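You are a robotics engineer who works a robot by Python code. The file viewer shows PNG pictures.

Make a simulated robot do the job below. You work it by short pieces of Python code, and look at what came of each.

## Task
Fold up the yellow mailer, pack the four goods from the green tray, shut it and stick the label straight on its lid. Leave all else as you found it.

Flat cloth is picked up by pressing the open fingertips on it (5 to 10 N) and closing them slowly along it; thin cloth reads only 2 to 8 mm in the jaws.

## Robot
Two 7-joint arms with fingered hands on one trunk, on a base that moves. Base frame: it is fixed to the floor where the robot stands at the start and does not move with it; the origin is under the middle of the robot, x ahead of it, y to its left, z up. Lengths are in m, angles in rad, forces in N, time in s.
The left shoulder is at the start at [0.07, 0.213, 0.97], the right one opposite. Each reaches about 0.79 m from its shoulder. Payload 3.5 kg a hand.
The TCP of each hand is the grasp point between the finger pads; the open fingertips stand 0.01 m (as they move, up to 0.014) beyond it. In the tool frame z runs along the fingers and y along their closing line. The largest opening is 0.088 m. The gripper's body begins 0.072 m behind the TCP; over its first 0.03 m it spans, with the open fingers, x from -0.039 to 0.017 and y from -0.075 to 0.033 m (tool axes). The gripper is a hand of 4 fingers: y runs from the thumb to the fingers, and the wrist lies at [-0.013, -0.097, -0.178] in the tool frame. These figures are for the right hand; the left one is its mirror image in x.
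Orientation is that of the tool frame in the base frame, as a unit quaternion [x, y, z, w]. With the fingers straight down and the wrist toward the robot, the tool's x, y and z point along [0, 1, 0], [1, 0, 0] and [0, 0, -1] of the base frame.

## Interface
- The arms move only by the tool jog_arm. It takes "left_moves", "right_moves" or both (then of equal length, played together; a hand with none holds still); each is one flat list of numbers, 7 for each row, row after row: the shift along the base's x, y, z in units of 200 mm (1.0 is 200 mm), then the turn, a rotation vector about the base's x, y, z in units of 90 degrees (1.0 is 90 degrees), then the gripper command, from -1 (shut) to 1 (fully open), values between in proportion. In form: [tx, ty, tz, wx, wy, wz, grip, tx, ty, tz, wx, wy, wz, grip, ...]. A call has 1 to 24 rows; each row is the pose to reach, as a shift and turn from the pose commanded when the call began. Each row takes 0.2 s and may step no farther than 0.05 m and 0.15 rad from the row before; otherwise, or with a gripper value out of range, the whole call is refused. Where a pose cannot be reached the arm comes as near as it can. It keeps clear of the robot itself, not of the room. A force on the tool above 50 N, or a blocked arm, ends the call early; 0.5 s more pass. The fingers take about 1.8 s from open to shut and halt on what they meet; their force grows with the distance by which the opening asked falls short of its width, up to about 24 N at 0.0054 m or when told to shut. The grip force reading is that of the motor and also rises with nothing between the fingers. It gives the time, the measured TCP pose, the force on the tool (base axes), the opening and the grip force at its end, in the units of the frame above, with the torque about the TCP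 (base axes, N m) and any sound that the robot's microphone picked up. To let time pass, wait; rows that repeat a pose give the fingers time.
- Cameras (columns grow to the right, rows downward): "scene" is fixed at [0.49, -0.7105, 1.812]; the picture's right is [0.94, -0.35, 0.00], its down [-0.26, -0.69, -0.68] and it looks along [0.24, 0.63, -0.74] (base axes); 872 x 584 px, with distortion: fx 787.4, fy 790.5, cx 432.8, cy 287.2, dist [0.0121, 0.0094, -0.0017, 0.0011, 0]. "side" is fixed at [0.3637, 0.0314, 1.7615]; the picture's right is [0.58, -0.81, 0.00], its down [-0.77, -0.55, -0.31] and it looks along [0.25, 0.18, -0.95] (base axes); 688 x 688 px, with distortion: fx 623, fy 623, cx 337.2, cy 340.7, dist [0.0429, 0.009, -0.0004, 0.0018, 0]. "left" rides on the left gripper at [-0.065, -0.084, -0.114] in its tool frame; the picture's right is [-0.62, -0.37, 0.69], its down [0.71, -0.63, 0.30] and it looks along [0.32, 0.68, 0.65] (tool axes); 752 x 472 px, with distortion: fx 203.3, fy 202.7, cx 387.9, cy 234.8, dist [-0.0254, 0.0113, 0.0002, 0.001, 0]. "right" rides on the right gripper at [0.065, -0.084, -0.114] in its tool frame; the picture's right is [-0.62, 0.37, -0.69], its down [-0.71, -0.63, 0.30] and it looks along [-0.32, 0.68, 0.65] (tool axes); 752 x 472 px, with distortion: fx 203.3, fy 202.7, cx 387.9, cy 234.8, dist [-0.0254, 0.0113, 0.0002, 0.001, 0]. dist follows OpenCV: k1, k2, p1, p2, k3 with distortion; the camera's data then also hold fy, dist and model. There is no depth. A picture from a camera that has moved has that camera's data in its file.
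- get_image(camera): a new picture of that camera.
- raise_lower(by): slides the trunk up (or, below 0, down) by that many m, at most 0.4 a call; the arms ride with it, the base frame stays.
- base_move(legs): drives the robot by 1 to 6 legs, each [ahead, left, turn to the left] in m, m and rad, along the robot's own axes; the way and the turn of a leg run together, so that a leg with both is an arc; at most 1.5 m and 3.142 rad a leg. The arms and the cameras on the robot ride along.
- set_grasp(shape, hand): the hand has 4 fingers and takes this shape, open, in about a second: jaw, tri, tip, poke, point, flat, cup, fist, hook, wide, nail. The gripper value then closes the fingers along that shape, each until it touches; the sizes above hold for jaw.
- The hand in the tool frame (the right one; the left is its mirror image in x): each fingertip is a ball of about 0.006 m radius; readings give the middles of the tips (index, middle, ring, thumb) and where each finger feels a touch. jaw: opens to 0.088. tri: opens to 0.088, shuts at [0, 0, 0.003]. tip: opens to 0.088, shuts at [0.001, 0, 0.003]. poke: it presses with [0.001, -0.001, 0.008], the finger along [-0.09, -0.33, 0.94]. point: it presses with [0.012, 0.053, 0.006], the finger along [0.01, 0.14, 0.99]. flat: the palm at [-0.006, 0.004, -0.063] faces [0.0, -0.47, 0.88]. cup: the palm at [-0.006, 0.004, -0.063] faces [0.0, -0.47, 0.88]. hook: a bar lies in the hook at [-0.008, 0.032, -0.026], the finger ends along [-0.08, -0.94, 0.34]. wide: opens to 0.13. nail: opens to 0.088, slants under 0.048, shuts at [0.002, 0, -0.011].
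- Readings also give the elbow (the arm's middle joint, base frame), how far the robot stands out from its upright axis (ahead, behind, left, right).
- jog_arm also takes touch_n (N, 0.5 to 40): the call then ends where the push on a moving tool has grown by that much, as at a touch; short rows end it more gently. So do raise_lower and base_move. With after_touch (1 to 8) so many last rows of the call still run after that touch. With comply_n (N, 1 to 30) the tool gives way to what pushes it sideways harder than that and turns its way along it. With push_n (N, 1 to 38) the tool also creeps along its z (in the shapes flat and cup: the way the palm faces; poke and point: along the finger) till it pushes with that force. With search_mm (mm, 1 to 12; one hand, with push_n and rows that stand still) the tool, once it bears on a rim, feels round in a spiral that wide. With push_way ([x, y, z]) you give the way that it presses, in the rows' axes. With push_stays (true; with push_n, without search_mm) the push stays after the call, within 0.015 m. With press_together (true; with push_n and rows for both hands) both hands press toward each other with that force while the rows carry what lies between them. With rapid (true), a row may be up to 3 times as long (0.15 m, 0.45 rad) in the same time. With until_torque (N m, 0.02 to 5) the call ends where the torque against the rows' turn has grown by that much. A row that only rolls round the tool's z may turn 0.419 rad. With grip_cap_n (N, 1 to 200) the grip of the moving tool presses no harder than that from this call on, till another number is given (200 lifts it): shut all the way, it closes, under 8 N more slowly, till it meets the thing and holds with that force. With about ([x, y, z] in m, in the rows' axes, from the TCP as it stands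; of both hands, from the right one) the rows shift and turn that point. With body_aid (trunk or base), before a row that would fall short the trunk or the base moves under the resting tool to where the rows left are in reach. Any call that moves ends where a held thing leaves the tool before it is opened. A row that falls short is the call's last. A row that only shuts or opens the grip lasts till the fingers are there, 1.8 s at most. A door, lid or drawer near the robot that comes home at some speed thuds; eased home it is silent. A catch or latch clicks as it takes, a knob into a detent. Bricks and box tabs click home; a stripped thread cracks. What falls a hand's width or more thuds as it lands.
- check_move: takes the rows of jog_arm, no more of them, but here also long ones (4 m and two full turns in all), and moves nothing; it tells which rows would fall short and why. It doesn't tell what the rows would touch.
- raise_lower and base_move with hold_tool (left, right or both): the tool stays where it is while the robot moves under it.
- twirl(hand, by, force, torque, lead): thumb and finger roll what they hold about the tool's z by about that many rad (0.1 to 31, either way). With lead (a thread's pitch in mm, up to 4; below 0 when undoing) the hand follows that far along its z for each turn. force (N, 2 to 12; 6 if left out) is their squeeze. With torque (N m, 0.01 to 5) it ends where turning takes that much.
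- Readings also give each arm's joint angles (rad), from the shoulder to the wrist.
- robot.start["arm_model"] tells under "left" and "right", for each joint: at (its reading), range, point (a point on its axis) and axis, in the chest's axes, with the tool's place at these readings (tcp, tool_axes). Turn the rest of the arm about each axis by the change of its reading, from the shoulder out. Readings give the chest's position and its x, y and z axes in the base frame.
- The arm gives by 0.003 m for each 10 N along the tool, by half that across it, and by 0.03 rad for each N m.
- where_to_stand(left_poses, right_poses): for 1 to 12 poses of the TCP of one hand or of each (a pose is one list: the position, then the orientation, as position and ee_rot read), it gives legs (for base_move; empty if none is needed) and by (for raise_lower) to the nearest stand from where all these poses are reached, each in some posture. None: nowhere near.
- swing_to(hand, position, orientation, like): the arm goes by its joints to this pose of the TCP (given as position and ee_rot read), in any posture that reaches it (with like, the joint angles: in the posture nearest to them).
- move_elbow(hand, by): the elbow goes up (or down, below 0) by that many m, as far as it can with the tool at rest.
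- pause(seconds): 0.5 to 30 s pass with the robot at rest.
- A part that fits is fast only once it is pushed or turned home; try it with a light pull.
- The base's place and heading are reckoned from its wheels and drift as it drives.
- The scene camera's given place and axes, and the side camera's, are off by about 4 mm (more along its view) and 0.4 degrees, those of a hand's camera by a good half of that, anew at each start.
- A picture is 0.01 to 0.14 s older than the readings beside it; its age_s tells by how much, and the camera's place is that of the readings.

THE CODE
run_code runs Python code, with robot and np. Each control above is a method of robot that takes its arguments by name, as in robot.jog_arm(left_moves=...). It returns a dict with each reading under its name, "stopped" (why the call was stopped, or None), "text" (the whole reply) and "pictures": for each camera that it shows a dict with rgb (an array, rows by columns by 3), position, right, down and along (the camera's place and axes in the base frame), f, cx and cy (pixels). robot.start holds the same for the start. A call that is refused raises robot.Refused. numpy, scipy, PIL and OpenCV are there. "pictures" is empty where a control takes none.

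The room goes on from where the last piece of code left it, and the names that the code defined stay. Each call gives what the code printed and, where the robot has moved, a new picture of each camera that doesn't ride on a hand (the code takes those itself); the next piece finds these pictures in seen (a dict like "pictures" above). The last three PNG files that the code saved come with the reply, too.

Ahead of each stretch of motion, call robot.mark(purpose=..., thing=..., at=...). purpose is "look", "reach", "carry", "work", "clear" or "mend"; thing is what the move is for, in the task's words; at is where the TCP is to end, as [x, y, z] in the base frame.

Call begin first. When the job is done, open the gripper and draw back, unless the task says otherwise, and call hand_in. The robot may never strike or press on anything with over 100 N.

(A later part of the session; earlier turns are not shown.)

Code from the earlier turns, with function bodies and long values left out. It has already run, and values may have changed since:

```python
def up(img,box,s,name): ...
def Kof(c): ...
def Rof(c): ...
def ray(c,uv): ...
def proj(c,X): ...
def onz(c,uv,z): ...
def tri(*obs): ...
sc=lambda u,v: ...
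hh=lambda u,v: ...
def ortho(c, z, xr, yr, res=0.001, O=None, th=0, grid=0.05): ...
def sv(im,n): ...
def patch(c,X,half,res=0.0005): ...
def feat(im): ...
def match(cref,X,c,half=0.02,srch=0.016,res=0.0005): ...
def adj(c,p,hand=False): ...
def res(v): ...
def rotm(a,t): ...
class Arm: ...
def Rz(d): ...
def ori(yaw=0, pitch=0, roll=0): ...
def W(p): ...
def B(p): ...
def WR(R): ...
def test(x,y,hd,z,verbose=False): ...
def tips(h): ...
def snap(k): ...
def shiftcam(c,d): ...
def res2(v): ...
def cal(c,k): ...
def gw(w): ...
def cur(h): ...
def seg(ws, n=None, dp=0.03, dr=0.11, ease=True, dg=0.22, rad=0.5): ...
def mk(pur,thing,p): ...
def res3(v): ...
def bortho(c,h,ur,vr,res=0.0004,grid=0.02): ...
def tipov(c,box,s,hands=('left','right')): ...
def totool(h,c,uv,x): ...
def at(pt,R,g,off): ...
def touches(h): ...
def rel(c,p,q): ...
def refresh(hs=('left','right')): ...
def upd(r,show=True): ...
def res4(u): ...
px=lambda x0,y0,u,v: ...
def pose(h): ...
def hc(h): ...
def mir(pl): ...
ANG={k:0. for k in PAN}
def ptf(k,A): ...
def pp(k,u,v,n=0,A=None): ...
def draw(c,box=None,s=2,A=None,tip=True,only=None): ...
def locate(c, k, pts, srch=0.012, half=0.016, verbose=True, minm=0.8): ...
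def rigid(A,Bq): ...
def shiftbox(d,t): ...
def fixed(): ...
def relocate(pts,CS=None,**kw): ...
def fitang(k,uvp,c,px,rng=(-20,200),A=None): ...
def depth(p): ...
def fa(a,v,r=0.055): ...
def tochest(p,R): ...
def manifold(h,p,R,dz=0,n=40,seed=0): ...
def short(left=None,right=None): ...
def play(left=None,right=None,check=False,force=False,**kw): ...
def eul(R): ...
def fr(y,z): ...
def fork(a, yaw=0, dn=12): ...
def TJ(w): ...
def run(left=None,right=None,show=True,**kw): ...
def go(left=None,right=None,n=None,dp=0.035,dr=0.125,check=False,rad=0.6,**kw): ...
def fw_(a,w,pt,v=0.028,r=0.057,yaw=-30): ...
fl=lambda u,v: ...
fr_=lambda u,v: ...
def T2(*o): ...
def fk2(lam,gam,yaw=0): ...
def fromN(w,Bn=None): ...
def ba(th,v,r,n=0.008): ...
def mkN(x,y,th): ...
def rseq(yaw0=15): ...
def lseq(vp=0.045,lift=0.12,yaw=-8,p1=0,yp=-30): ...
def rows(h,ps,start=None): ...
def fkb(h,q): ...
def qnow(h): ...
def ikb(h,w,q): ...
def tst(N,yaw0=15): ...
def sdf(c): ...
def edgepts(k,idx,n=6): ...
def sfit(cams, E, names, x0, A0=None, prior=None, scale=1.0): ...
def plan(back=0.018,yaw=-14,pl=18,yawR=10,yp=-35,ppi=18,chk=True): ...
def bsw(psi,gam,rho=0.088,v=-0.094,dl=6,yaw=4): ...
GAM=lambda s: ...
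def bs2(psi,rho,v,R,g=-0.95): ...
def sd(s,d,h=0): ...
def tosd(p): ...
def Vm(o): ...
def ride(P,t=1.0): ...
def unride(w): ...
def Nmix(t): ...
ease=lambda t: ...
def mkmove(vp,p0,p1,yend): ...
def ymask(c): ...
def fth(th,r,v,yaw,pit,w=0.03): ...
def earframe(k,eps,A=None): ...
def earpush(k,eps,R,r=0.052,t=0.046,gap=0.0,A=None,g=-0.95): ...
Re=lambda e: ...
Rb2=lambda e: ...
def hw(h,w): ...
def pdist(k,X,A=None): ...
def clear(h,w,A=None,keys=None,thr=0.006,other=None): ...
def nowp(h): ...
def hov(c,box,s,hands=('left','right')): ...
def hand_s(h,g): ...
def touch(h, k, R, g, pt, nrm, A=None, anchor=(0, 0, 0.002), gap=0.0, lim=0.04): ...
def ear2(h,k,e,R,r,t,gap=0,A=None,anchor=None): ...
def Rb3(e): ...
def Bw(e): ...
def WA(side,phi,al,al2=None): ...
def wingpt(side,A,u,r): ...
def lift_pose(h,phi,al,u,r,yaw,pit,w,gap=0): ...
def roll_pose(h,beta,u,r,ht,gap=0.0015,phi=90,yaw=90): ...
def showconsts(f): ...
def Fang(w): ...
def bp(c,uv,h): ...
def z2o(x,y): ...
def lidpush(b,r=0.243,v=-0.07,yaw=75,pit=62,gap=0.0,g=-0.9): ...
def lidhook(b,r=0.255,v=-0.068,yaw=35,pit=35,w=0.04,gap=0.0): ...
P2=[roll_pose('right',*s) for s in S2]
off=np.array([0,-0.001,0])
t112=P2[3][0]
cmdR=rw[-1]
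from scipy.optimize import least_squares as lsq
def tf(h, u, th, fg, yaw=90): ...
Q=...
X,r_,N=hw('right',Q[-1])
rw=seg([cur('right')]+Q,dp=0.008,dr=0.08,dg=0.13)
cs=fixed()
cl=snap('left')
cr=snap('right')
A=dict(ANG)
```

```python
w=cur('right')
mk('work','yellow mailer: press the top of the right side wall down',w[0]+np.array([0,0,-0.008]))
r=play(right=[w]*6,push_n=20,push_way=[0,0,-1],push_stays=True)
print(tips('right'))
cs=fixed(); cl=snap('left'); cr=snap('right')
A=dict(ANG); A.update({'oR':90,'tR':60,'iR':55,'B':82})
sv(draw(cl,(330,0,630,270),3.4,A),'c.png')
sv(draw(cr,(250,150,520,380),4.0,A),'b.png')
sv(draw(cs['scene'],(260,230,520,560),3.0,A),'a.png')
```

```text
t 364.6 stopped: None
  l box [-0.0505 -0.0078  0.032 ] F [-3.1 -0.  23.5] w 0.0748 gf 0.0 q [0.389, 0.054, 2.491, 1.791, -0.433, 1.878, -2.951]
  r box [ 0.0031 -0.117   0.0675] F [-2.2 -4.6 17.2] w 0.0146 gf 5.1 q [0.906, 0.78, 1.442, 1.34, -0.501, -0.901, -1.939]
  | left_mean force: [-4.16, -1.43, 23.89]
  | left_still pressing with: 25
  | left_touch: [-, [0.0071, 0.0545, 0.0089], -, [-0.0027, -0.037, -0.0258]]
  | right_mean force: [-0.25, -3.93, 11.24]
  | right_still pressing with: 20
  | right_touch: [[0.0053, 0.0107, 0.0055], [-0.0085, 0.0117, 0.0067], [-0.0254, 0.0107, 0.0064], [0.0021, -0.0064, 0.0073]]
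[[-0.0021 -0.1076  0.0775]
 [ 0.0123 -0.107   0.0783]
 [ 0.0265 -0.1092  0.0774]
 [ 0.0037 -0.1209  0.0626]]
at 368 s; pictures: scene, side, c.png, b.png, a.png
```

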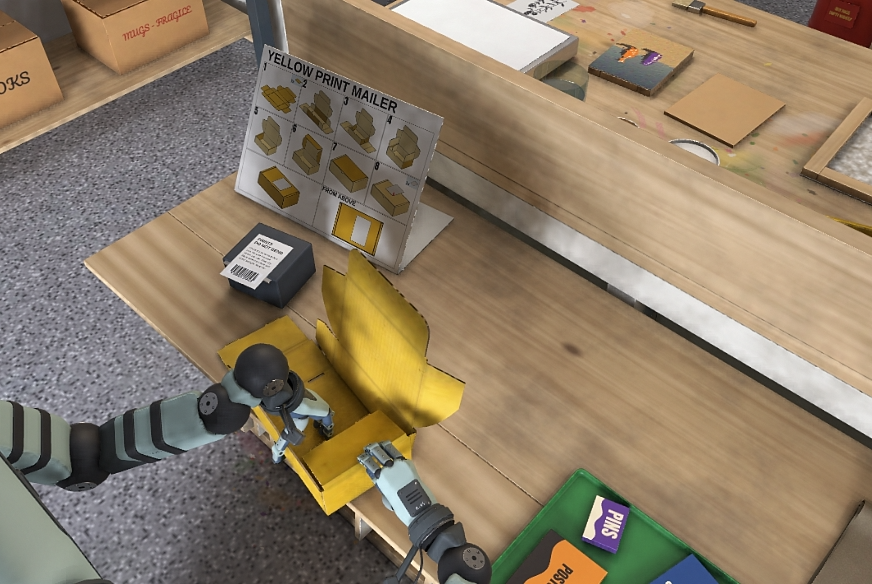

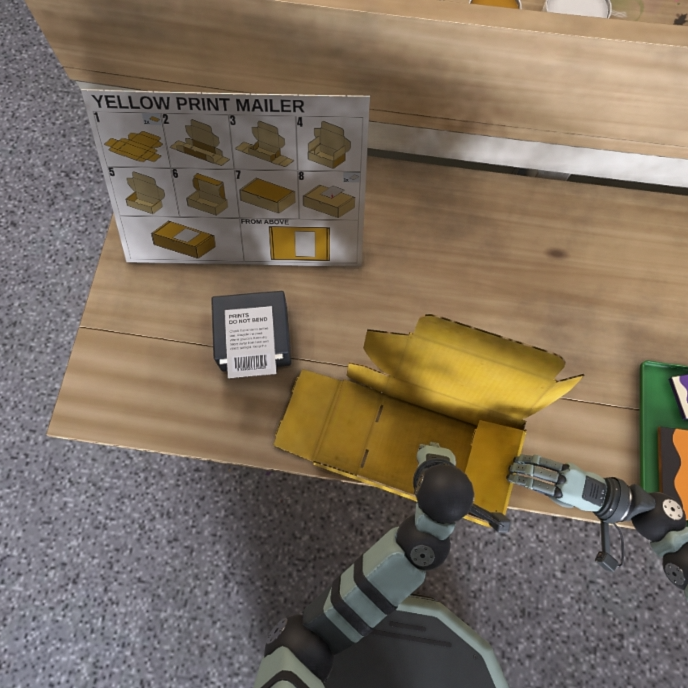

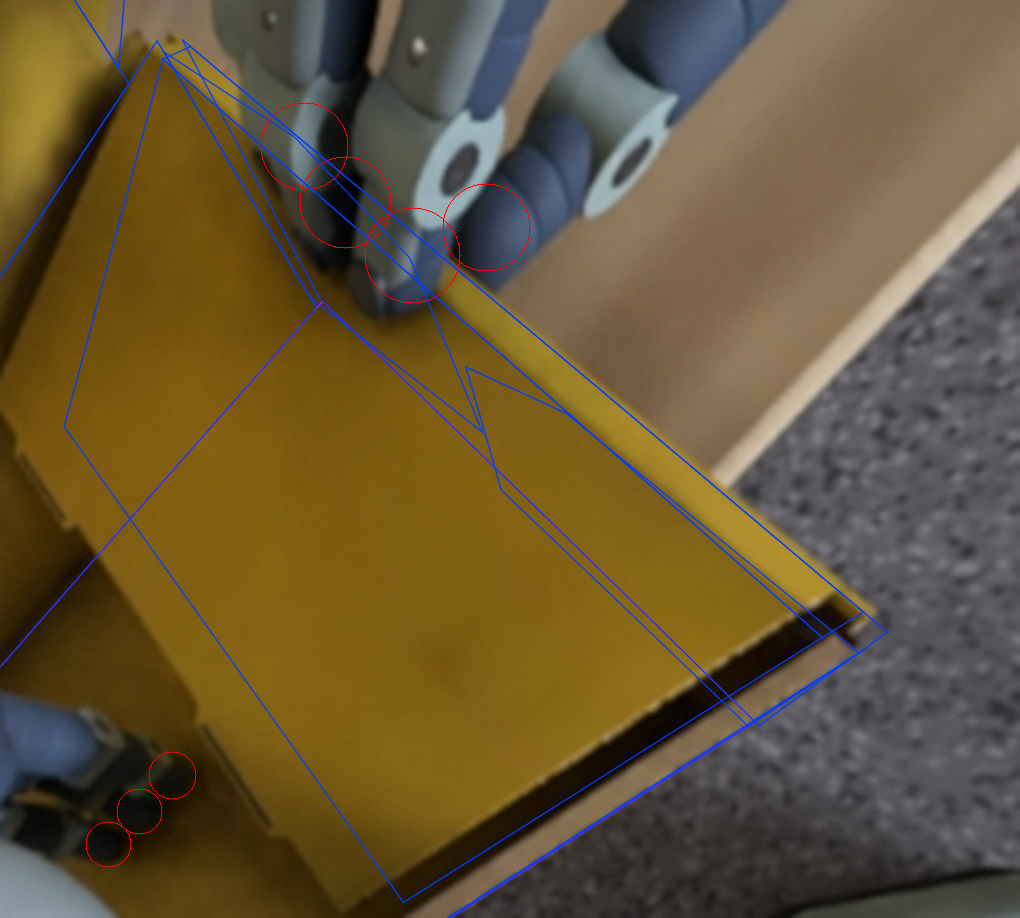

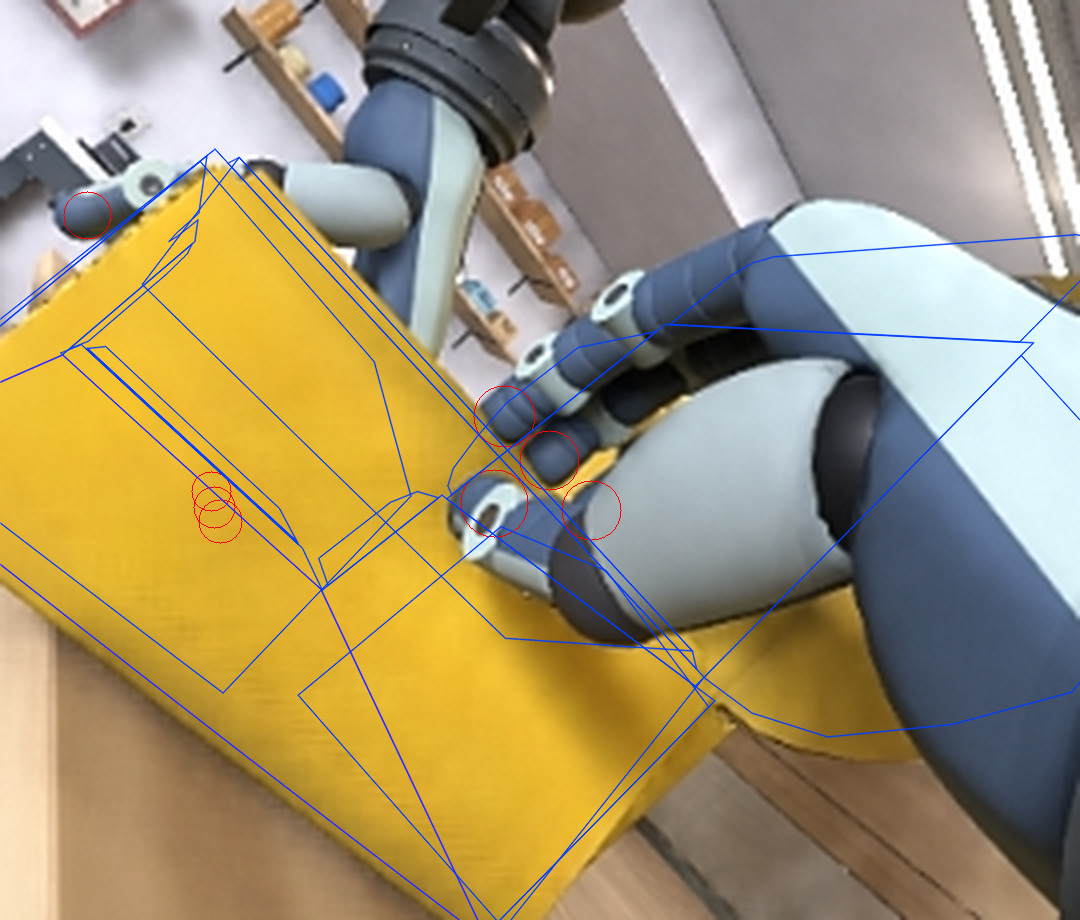

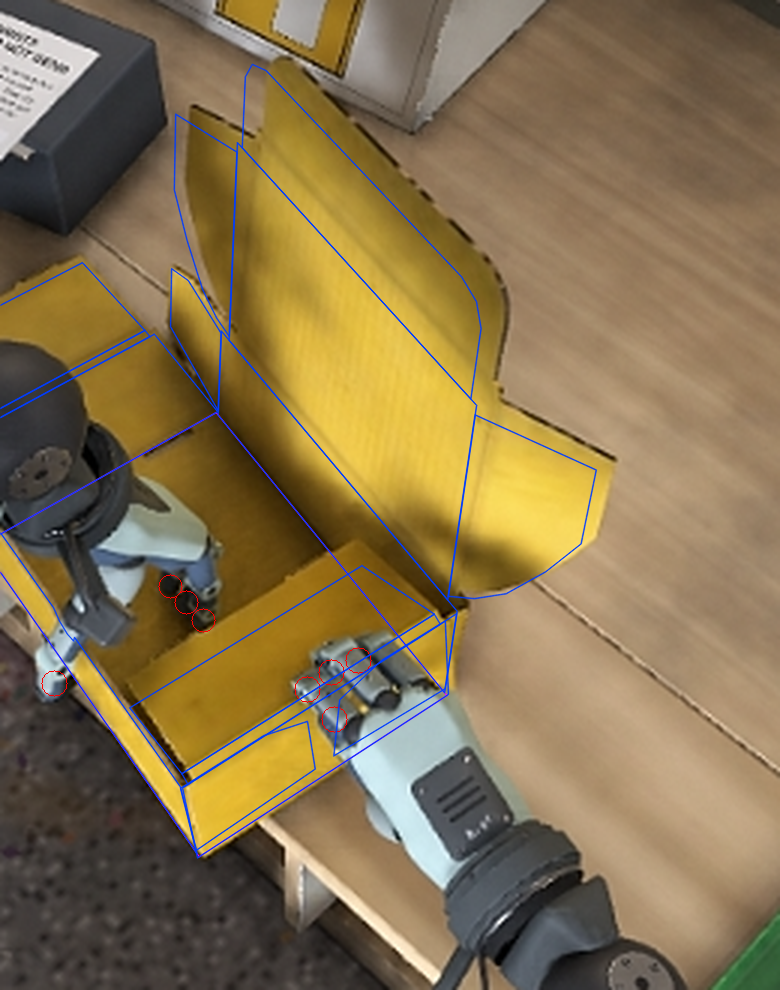

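```python
up(cl['rgb'],(530,140,610,210),13,'c.png')
up(cr['rgb'],(275,170,345,230),15,'b.png')
up(cr['rgb'],(395,295,455,355),15,'a.png')
print(B(np.array(cl['position'])),B(np.array(cr['position'])))
```

```text
[-0.0774 -0.0782  0.1675] [-0.0592 -0.2617  0.0495]
at 368 s; pictures: c.png, b.png, a.png
```

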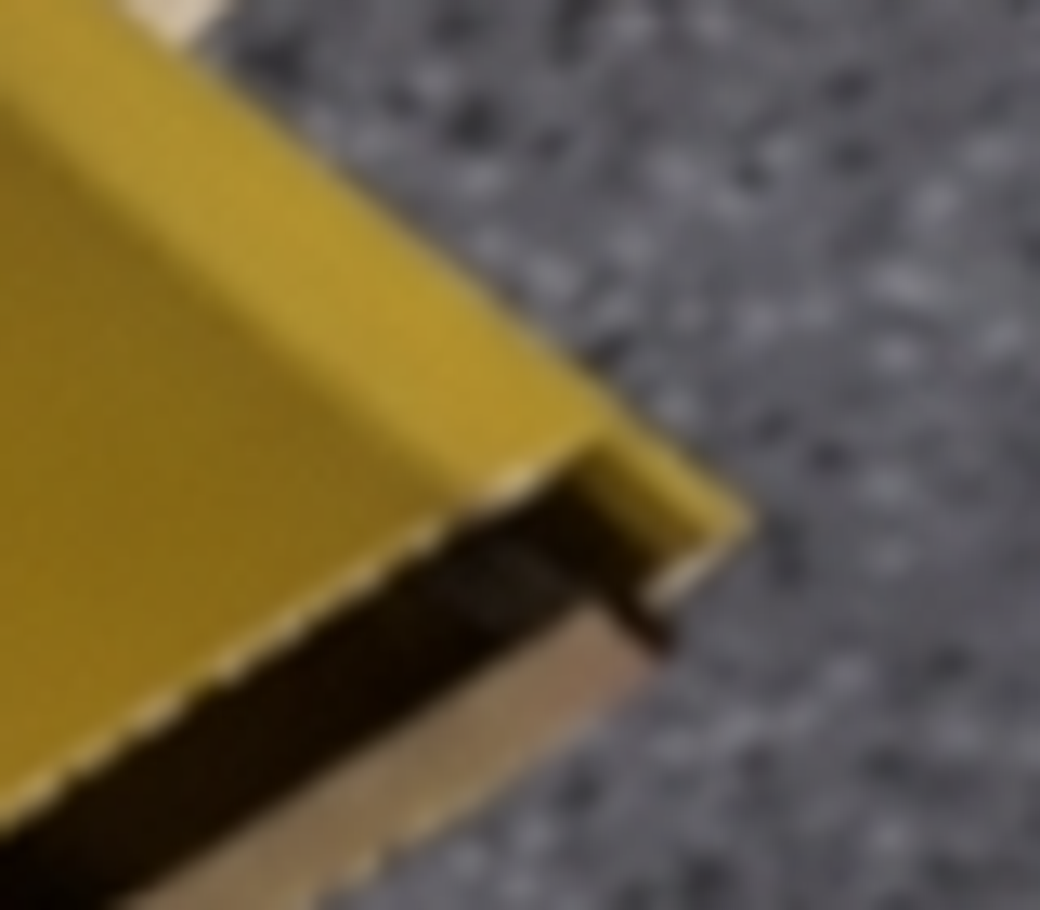

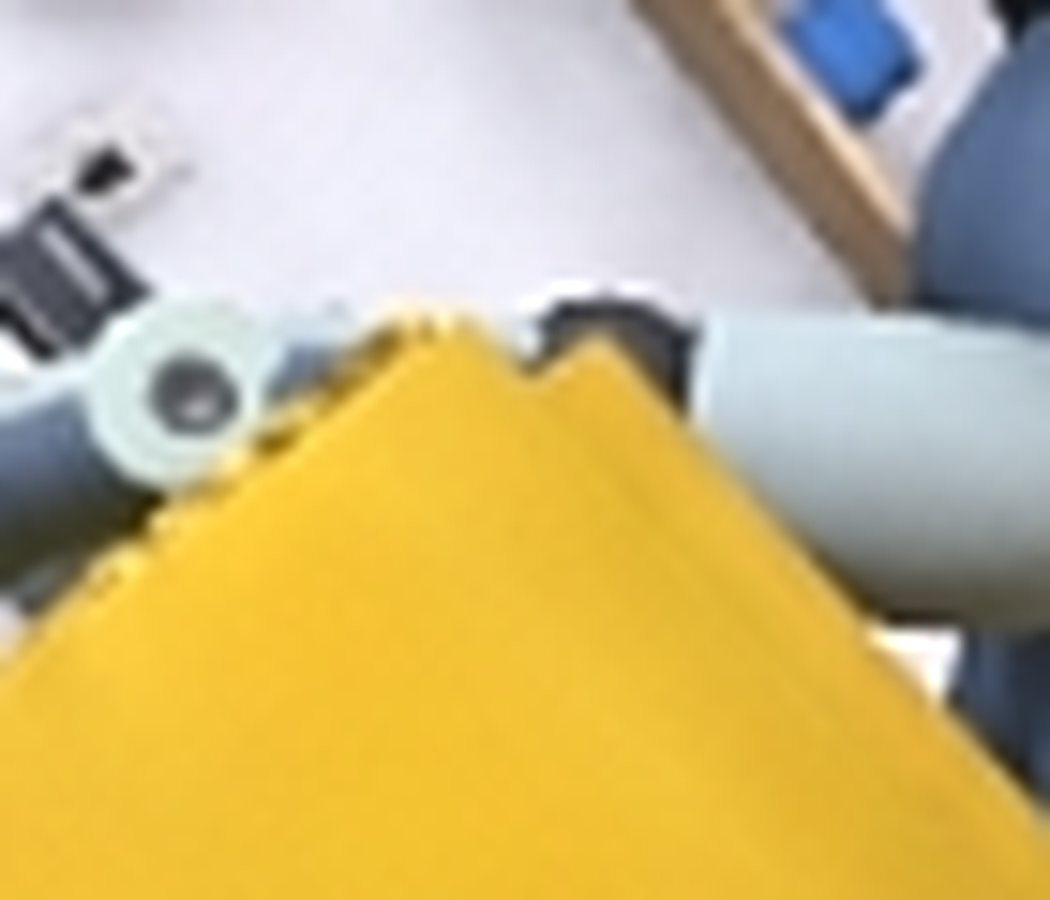

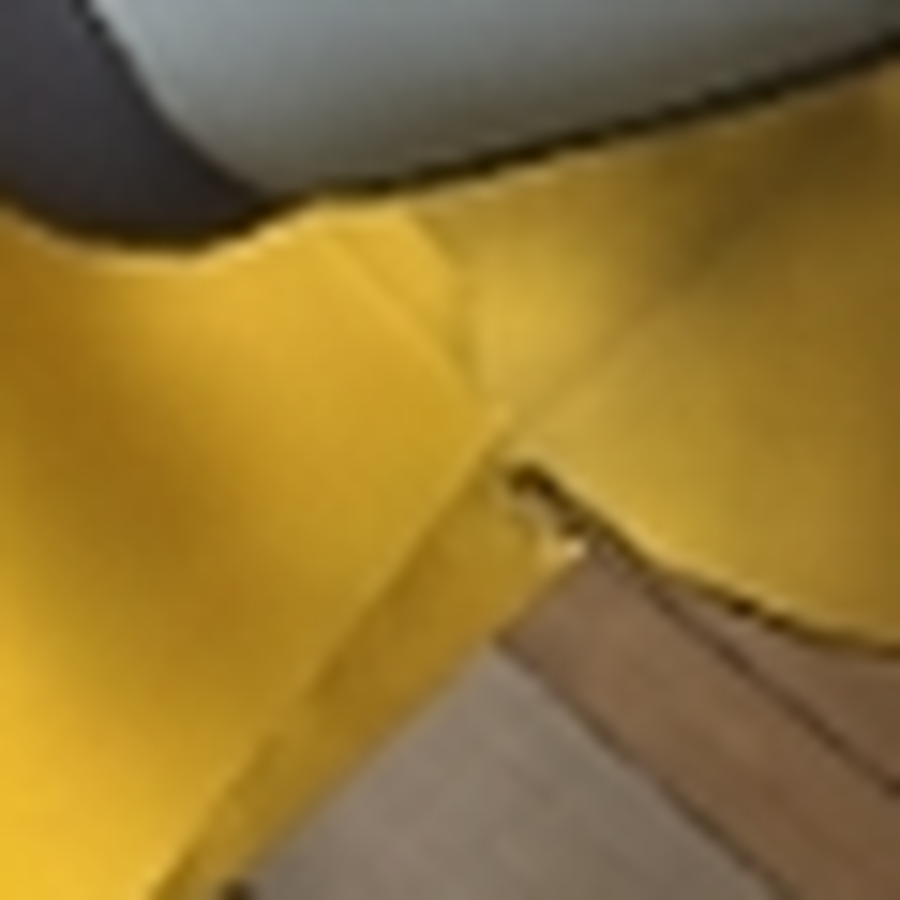

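```python
ANG.update({'oR':90,'tR':50,'iR':53,'B':78,'F':89})
def lidhookL(b,r=0.259,v=0.02,yaw=0,pit=45,w=0.045,gap=0.0):
    A=dict(ANG); A.update({'B':b,'lid':0,'tuck':0})
    pt=pp('tuck',0.074+r,v,0,A); a=np.radians(b); nn=np.array([np.sin(a),0,-np.cos(a)])
    R=ori(yaw,pit); g=gw(w)
    X,r_,N=hw('left',(np.zeros(3),R,g))
    p=pt-X[list(N).index('mtip')]+nn*(0.0073+gap)
    return (p,R,g),A
ql=qnow('left')
for pit,w in [(25,0.045),(35,0.05),(45,0.055),(55,0.07)]:
    print(pit,w)
    for b,gp in [(78,0.012),(78,0),(90,0),(96,0)]:
        ww,A=lidhookL(b,pit=pit,w=w,gap=gp,yaw=-5)
        s=ikb('left',ww,np.array([1.3,0.1,2.3,1.6,-0.3,1.2,-2.6]))
        print('  ',b,np.round(ww[0],3),clear('left',ww,A,thr=0.012,other=nowp('right')), np.round(s[0],2),s[1:])
print(robot.start['arm_model']['left']['range'])
for pit in (25,45):
    ww,A=lidhookL(78,pit=pit,w=0.05,yaw=-5)
    for m in manifold('left',ww[0],ww[1],n=30): print(pit,np.round(m if not isinstance(m,tuple) else m[0],2))
```

```text
25 0.045
   78 [0.119 0.013 0.241] ['tuck:ipip -0'] [ 0.68  0.03  2.57  1.81 -0.27  1.36 -3.  ] (np.float64(0.016386040657881858), np.float64(0.08766533691558226))
   78 [0.107 0.013 0.243] ['tuck:idip -6'] [ 0.67  0.04  2.57  1.86 -0.27  1.39 -3.  ] (np.float64(0.015341662259954427), np.float64(0.080980329492814))
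   90 [0.054 0.013 0.251] ['tuck:imid -6'] [ 0.59  0.1   2.57  2.09 -0.28  1.52 -3.  ] (np.float64(0.010194586441874823), np.float64(0.050836352332224846))
   96 [0.026 0.013 0.25 ] ['tuck:imid -4'] [ 0.55  0.13  2.57  2.19 -0.29  1.57 -3.  ] (np.float64(0.007222397946057781), np.float64(0.03516153688480082))
35 0.05
   78 [0.119 0.013 0.235] ['tuck:ipip -4'] [ 1.43  0.61  1.67  1.84  0.43  0.93 -1.32] (np.float64(1.0591761858187545e-16), np.float64(5.037745264126022e-16))
   78 [0.107 0.013 0.237] ['tuck:idip -8'] [ 1.43  0.63  1.68  1.9   0.47  0.96 -1.28] (np.float64(3.4359788356585895e-16), np.float64(3.65191507252254e-16))
   90 [0.054 0.013 0.245] ['tuck:idip -6'] [ 1.44  0.7   1.73  2.12  0.71  1.07 -1.06] (np.float64(8.707689814785864e-16), np.float64(2.7011061721671943e-15))
   96 [0.026 0.013 0.244] ['tuck:imid -6'] [ 0.42  0.19  2.57  2.25 -0.29  1.31 -3.  ] (np.float64(0.0023355359080726944), np.float64(0.011519109478632035))
45 0.055
   78 [0.12  0.013 0.229] ['lid:ttip 11', 'tuck:imid -6'] [ 1.38  0.64  1.45  1.87 -0.24  0.95 -1.74] (np.float64(3.5279345608447034e-16), np.float64(3.7704819276098385e-16))
   78 [0.108 0.013 0.231] ['tuck:rdip -7'] [ 1.38  0.66  1.44  1.93 -0.27  0.98 -1.76] (np.float64(2.618455766672135e-16), np.float64(3.5740850685640403e-16))
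   90 [0.055 0.013 0.238] ['tuck:idip -8'] [ 1.41  0.73  1.33  2.15 -0.49  1.1  -1.93] (np.float64(1.2603019991007333e-14), np.float64(6.848701289793692e-14))
   96 [0.028 0.013 0.238] ['tuck:idip -7'] [ 1.47  0.72  1.15  2.24 -0.82  1.15 -2.13] (np.float64(1.3636061792572578e-11), np.float64(6.460883358451344e-11))
55 0.07
   78 [0.12  0.013 0.218] ['lid:ttip 6', 'tuck:rmid -7'] [ 1.34  0.57  1.22  1.8  -0.84  0.86 -2.07] (np.float64(1.1775693440128312e-16), np.float64(1.3725945881084177e-16))
   78 [0.108 0.013 0.221] ['tuck:mdip -7'] [ 1.33  0.58  1.21  1.85 -0.89  0.87 -2.12] (np.float64(1.2118257228641695e-16), np.float64(4.198925264012338e-16))
   90 [0.055 0.013 0.228] ['tuck:rdip -8'] [ 1.19  0.64  1.3   2.07 -1.13  0.88 -2.5 ] (np.float64(2.0816681711721685e-17), np.float64(1.6991911902243927e-16))
   96 [0.028 0.013 0.227] ['tuck:rdip -8'] [ 1.    0.66  1.45  2.18 -1.19  0.83 -2.73] (np.float64(4.443059973708341e-17), np.float64(2.5114897208582923e-16))
[[-1.15192, 2.96706], [-0.40143, 2.56563], [-2.56563, 2.56563], [0.03491, 2.51327], [-1.46608, 1.46608], [-2.00713, 2.00713], [-3.00197, 3.00197]]
25 [ 2.51 -0.4   0.05  1.85 -0.14  0.49  0.19  0.25  0.1   0.2 ]
25 [ 2.51 -0.4   0.05  1.85 -0.14  0.49  0.19  0.25  0.1   0.2 ]
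25 [ 2.51 -0.4   0.05  1.85 -0.14  0.49  0.19  0.25  0.1   0.2 ]
25 [ 2.36  0.1   0.53  1.85  0.28  0.5  -0.22  0.29  0.23  0.19]
25 [ 2.28  0.22  0.68  1.84  0.39  0.53 -0.33  0.3   0.26  0.17]
25 [ 2.25  0.26  0.74  1.84  0.44  0.54 -0.37  0.31  0.27  0.17]
25 [ 0.97  0.3   2.57  1.76  1.12  1.13 -1.54  0.32  0.28 -0.14]
25 [ 2.19  0.32  0.83  1.84  0.5   0.56 -0.44  0.31  0.28  0.15]
25 [ 2.17  0.33  0.85  1.83  0.51  0.57 -0.45  0.31  0.29  0.15]
25 [ 2.05  0.42  1.04  1.83  0.62  0.61 -0.57  0.32  0.31  0.12]
25 [ 1.23  0.47  2.17  1.77  1.06  0.95 -1.21  0.33  0.33 -0.08]
25 [ 1.56  0.55  1.72  1.79  0.91  0.79 -0.94  0.33  0.34  0.  ]
25 [ 1.62  0.55  1.64  1.8   0.88  0.77 -0.9   0.33  0.34  0.02]
45 [ 2.34 -0.4   0.12  1.92  0.14  1.05  0.32  0.28  0.09  0.17]
45 [ 2.34 -0.39  0.13  1.92  0.13  1.05  0.3   0.28  0.1   0.17]
45 [ 2.28 -0.08  0.31  1.92  0.03  1.06 -0.16  0.31  0.18  0.17]
45 [ 2.09  0.3   0.6   1.92 -0.12  1.05 -0.79  0.33  0.28  0.12]
45 [ 2.    0.39  0.71  1.92 -0.16  1.04 -0.96  0.33  0.31  0.1 ]
45 [ 2.    0.4   0.72  1.92 -0.16  1.04 -0.97  0.33  0.31  0.1 ]
45 [ 1.98  0.41  0.73  1.92 -0.17  1.04 -1.    0.33  0.31  0.09]
45 [ 1.79  0.55  0.97  1.92 -0.22  1.02 -1.3   0.33  0.35  0.04]
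45 [ 0.87  0.55  2.06  1.92 -0.23  0.93 -2.27  0.28  0.35 -0.16]
45 [ 0.92  0.58  2.    1.92 -0.23  0.94 -2.21  0.28  0.35 -0.15]
45 [ 1.02  0.61  1.87  1.92 -0.24  0.95 -2.11  0.29  0.36 -0.13]
45 [ 1.09  0.63  1.79  1.92 -0.25  0.95 -2.04  0.3   0.36 -0.11]
45 [ 1.23  0.65  1.63  1.92 -0.25  0.97 -1.9   0.31  0.37 -0.08]
45 [ 1.26  0.66  1.58  1.92 -0.25  0.97 -1.87  0.31  0.37 -0.07]
at 368 s; pictures: none, as the robot has not moved
```

```python
p,R,g=cur('left')
st=(p-np.array([0,0,0.014]),R,g)
tg=(p+np.array([0,0,0.005]),R,g)
mk('clear','yellow mailer: lift the left fingers off the base',tg[0])
r=play(left=[(st[0]+(tg[0]-st[0])*t,R,g) for t in (0.35,0.7,1,1,1)],start={'left':st},force=True)
print(tips('left')); print(tips('right'))
cl=snap('left')
up(cl['rgb'],(510,120,630,240),8,'c.png')
```

```text
t 371.5 stopped: stopped in row 5 (right hand): the held thing left the tool; the commanded pose is now the measured one
  l box [-0.0528 -0.0058  0.038 ] F [-0.4  0.1  0.5] w 0.0857 gf 0.1 q [0.408, 0.044, 2.51, 1.791, -0.424, 1.941, -2.962]
  r box [ 0.0036 -0.117   0.0656] F [-3.  -4.9 19.1] w 0.0154 gf 5.1 q [0.899, 0.777, 1.445, 1.332, -0.508, -0.911, -1.934]
  | left_mean force: [-0.04, -0.18, -0.14]
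  | right_mean force: [-1.56, -6.27, 20.42]
  | right_still pressing with: 20
  | right_touch: [[0.0055, 0.0138, 0.0057], [-0.0087, 0.014, 0.006], [-0.0241, 0.0122, 0.0055], -]
[[-0.0087 -0.0043  0.0157]
 [-0.0104  0.0098  0.0141]
 [-0.0118  0.0234  0.0165]
 [-0.0977 -0.0132  0.0573]]
[[-0.0015 -0.1049  0.0774]
 [ 0.0123 -0.1049  0.0786]
 [ 0.0263 -0.1095  0.0791]
 [ 0.0042 -0.1209  0.0606]]
at 373 s; pictures: scene, side, c.png
```

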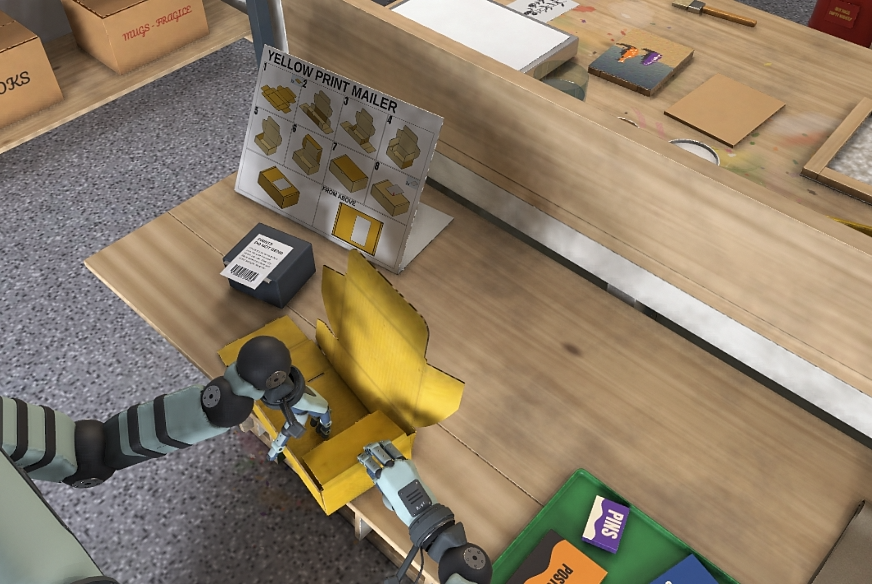

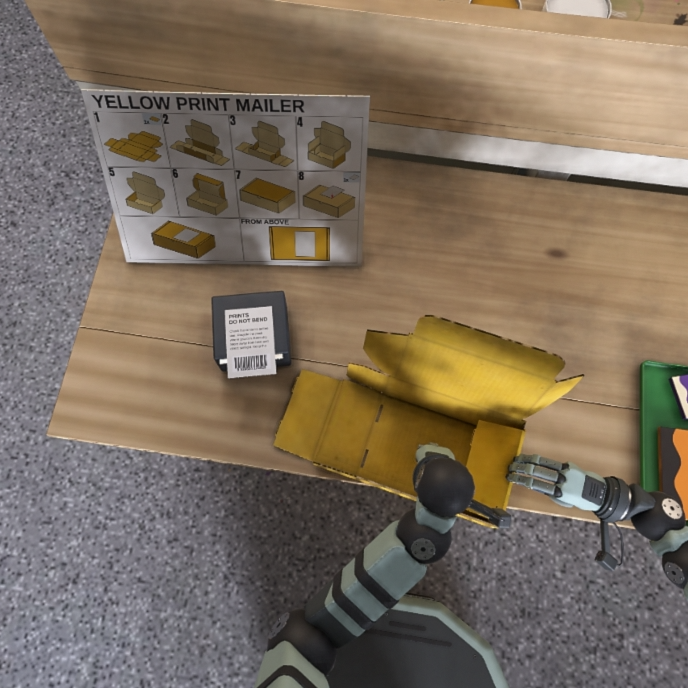

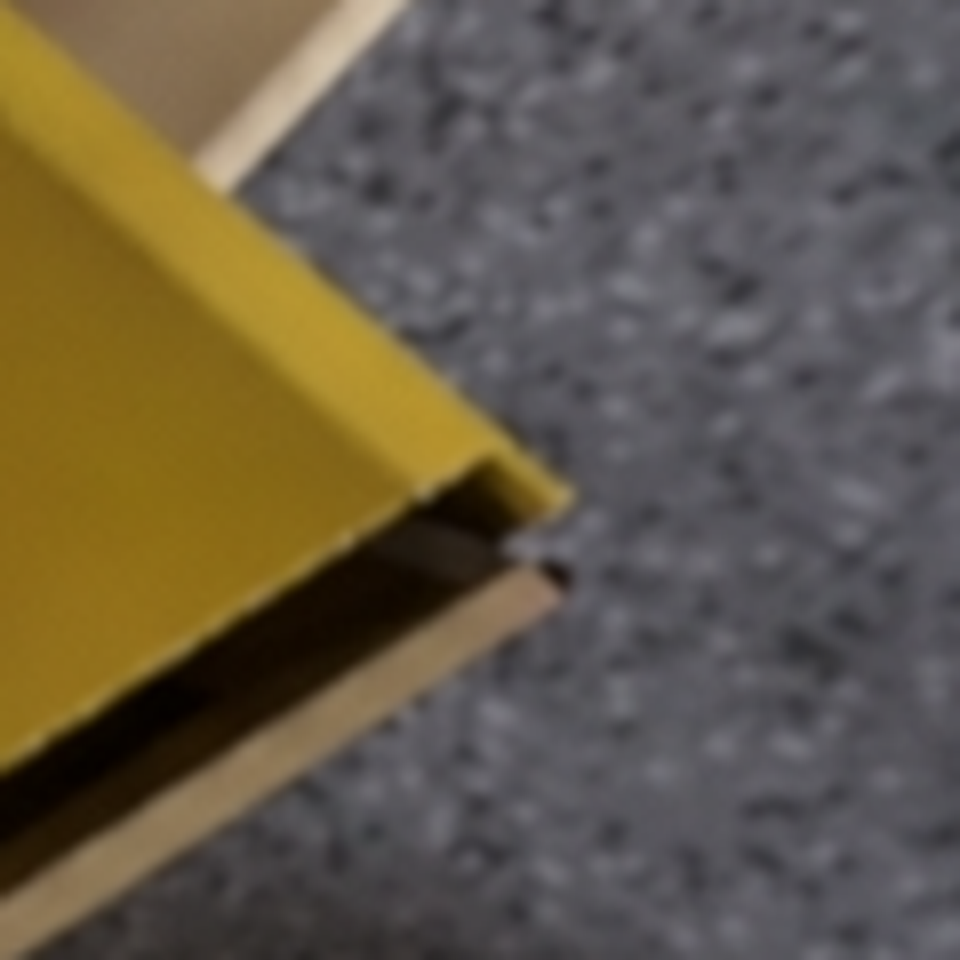

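```python
p,R,g=cur('right')
tg=(p+np.array([0,-0.003,0]),R,g)
mk('work','yellow mailer: press the top of the right side wall down',tg[0])
r=play(right=[(p+(tg[0]-p)*t,R,g) for t in (0.4,0.8,1,1,1,1)],push_n=32,push_way=[0,0,-1],push_stays=True)
print(tips('right'))
cs=fixed(); cl=snap('left'); cr=snap('right')
up(cl['rgb'],(510,120,630,240),8,'c.png')
A=dict(ANG); A.update({'oR':90,'tR':60,'iR':45,'B':78})
sv(draw(cr,(250,150,520,380),4.0,A),'b.png')
sv(draw(cs['scene'],(260,230,520,560),3.0,A),'a.png')
```

```text
t 375.1 stopped: stopped in row 1 (right hand): the held thing left the tool; the commanded pose is now the measured one
  l box [-0.0518 -0.0051  0.0376] F [-1.2 -0.3  1.2] w 0.0857 gf 0.0 q [0.408, 0.045, 2.508, 1.794, -0.424, 1.943, -2.96]
  r box [ 0.005  -0.1157  0.0695] F [-0.8 -0.4  7.4] w 0.0142 gf 5.2 q [0.901, 0.78, 1.449, 1.339, -0.518, -0.916, -1.93]
  | left_touch: [-, -, -, [-0.0017, -0.0392, -0.0163]]
  | right_touch: [[0.0051, 0.0115, 0.0054], [-0.0081, 0.0116, 0.0084], -, -]
[[ 0.0002 -0.1053  0.0798]
 [ 0.0131 -0.1059  0.0797]
 [ 0.0271 -0.1088  0.0823]
 [ 0.0056 -0.1195  0.0644]]
at 375 s; pictures: scene, side, c.png, b.png, a.png
```

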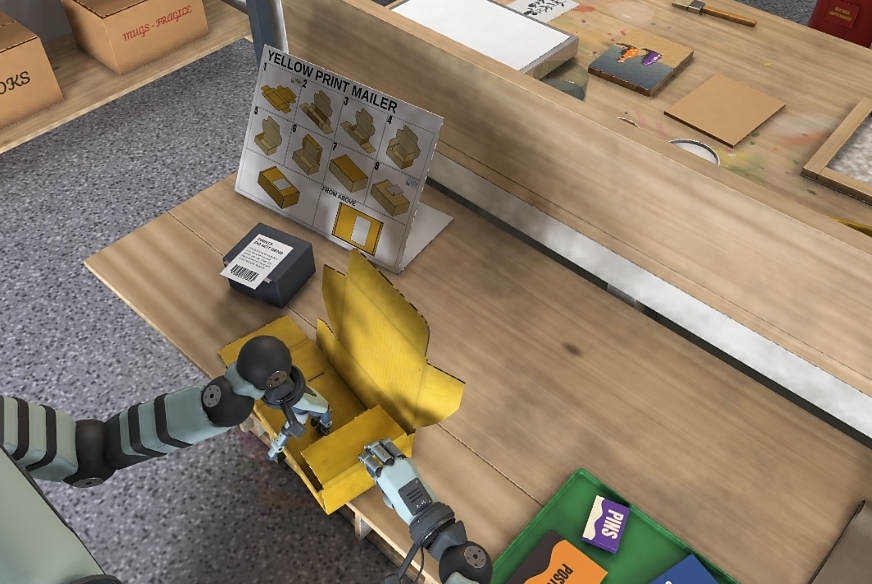

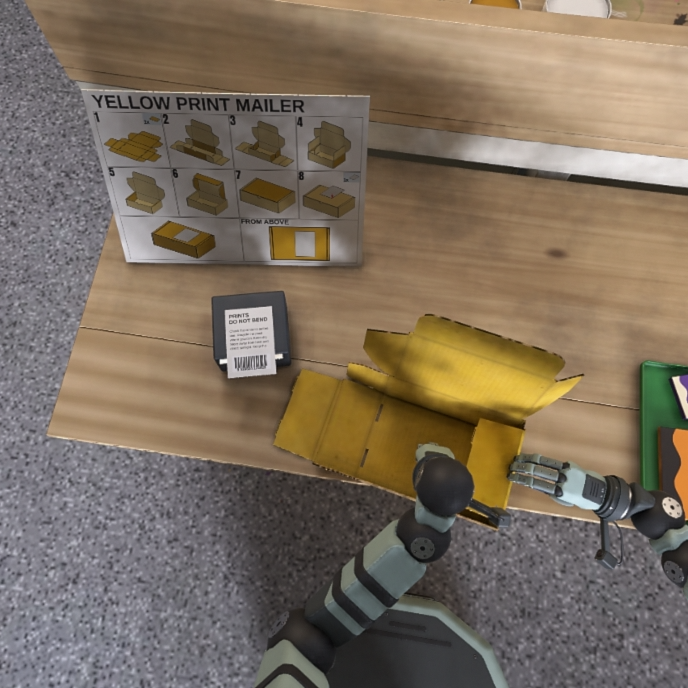

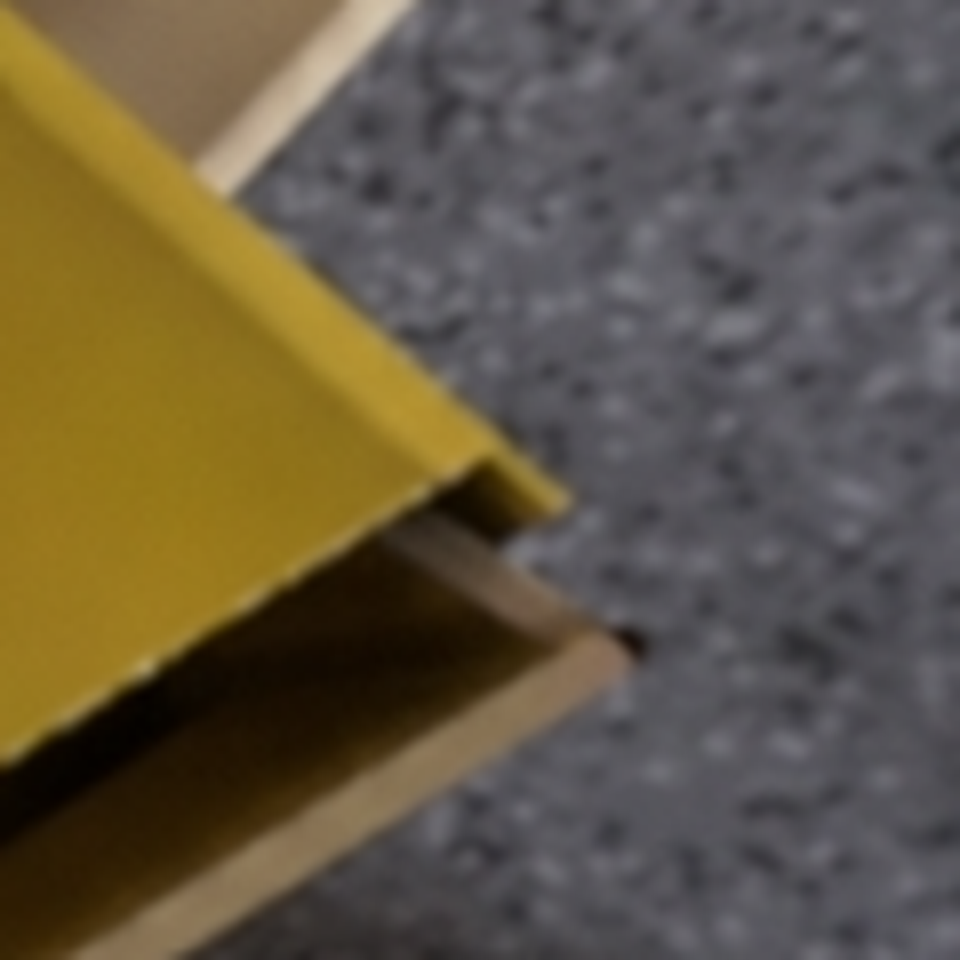

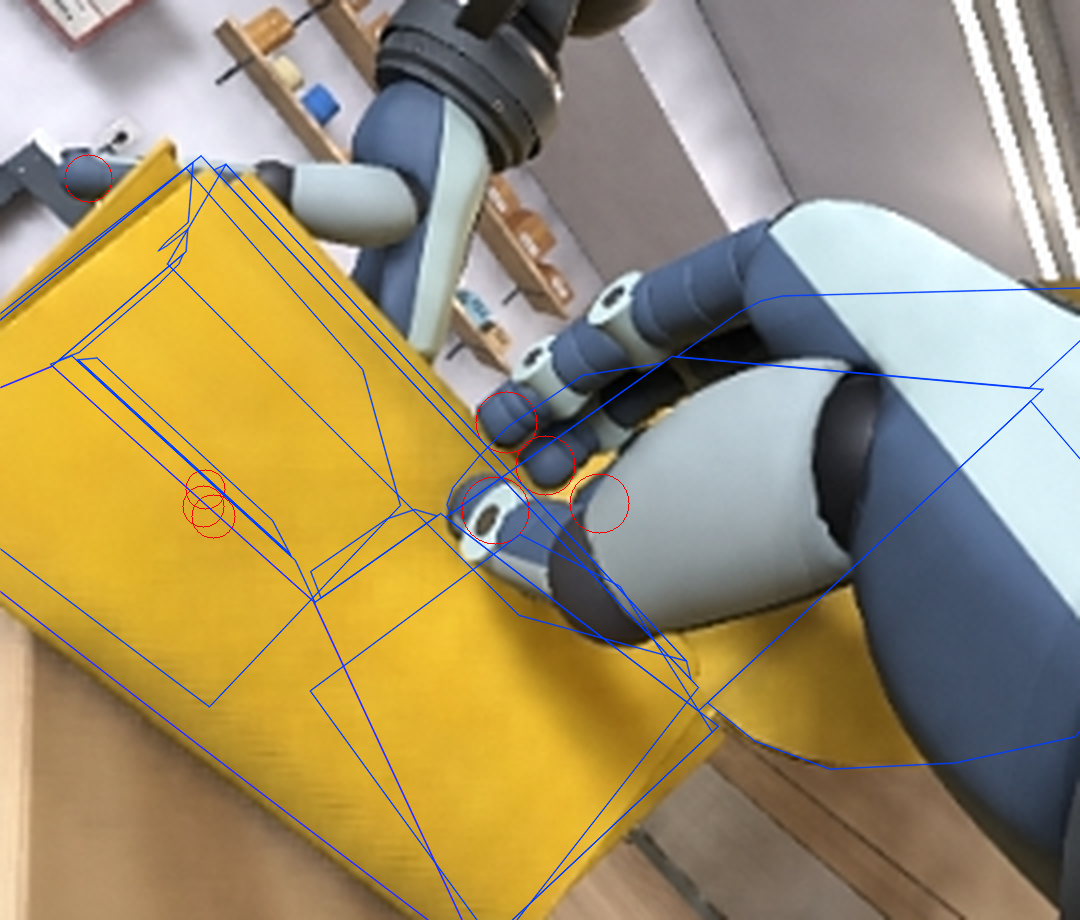

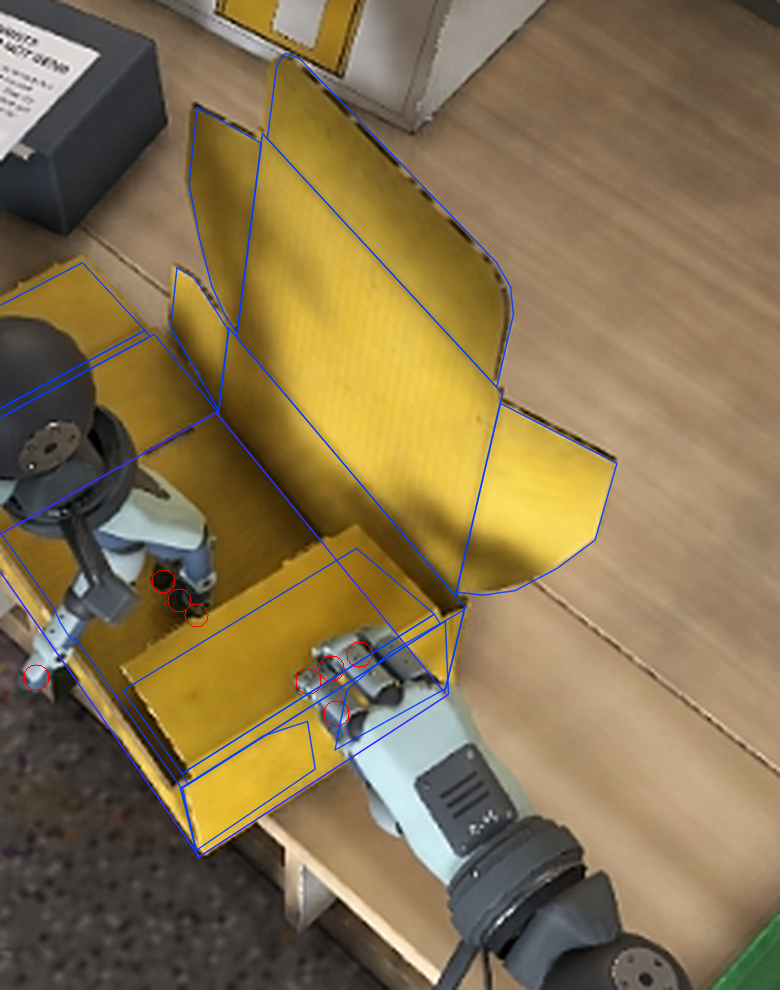

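```python
p,R,g=cur('right'); tr=(p+np.array([0,-0.006,-0.002]),R,-0.66)
pl,Rl,gl=cur('left'); tl=(pl+np.array([0.0025,0,-0.007]),Rl,gl)
mk('mend','yellow mailer: ease the outer wall off the front ear and hold the base again',tl[0])
rr=[(p+(tr[0]-p)*t,R,g+(tr[2]-g)*t) for t in (0.5,1,1,1,1)]
ll=[(pl+(tl[0]-pl)*t,Rl,gl) for t in (0,0.15,0.5,0.85,1)]
r=play(left=ll,right=rr)
if not r['stopped']:
    w=cur('left'); r=play(left=[w]*5,push_n=22,push_way=[0,0,-1],push_stays=True)
print(tips('right')); print(tips('left'))
cs=fixed(); cl=snap('left'); cr=snap('right')
up(cl['rgb'],(510,120,630,240),8,'c.png')
A=dict(ANG); A.update({'oR':88,'tR':45,'iR':53,'B':78})
sv(draw(cr,(250,150,520,380),4.0,A),'b.png')
```

```text
t 376.6 stopped: None
  l box [-0.0502 -0.0057  0.0333] F [-2.1  0.7  5.9] w 0.08 gf 0.0 q [0.403, 0.038, 2.515, 1.775, -0.424, 1.923, -2.969]
  r box [ 0.0054 -0.1223  0.0681] F [-0.8 -0.3  9.7] w 0.0159 gf 0.0 q [0.894, 0.787, 1.45, 1.328, -0.527, -0.93, -1.927]
  | left_touch: [-, -, -, [-0.0023, -0.0393, -0.0215]]
  | right_touch: [[0.005, 0.013, 0.0071], [-0.0098, 0.0139, 0.009], -, -]
t 379.9 stopped: None
  l box [-0.0466 -0.0041  0.0304] F [-2.5  1.9 22.4] w 0.0741 gf 0.0 q [0.396, 0.044, 2.508, 1.773, -0.426, 1.883, -2.962]
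  r box [ 0.0051 -0.1224  0.0692] F [ 0.8 -1.   9.6] w 0.0161 gf 0.0 q [0.894, 0.784, 1.452, 1.323, -0.527, -0.932, -1.925]
  | left_mean force: [-1.98, 0.72, 17.94]
  | left_still pressing with: 22
  | left_touch: [-, [0.0075, 0.0479, 0.0096], -, [-0.0015, -0.0391, -0.0256]]
  | right_mean force: [0.39, -0.61, 10.76]
  | right_touch: [[0.0048, 0.0117, 0.0061], [-0.01, 0.0108, 0.0076], -, -]
[[-0.0003 -0.1145  0.0787]
 [ 0.0142 -0.1136  0.0803]
 [ 0.0273 -0.1155  0.0821]
 [ 0.0056 -0.1274  0.0558]]
[[-0.0017 -0.0026  0.0094]
 [-0.007   0.0121  0.01  ]
 [-0.005   0.0252  0.0102]
 [-0.0895 -0.0112  0.0477]]
at 383 s; pictures: scene, side, c.png, b.png
```

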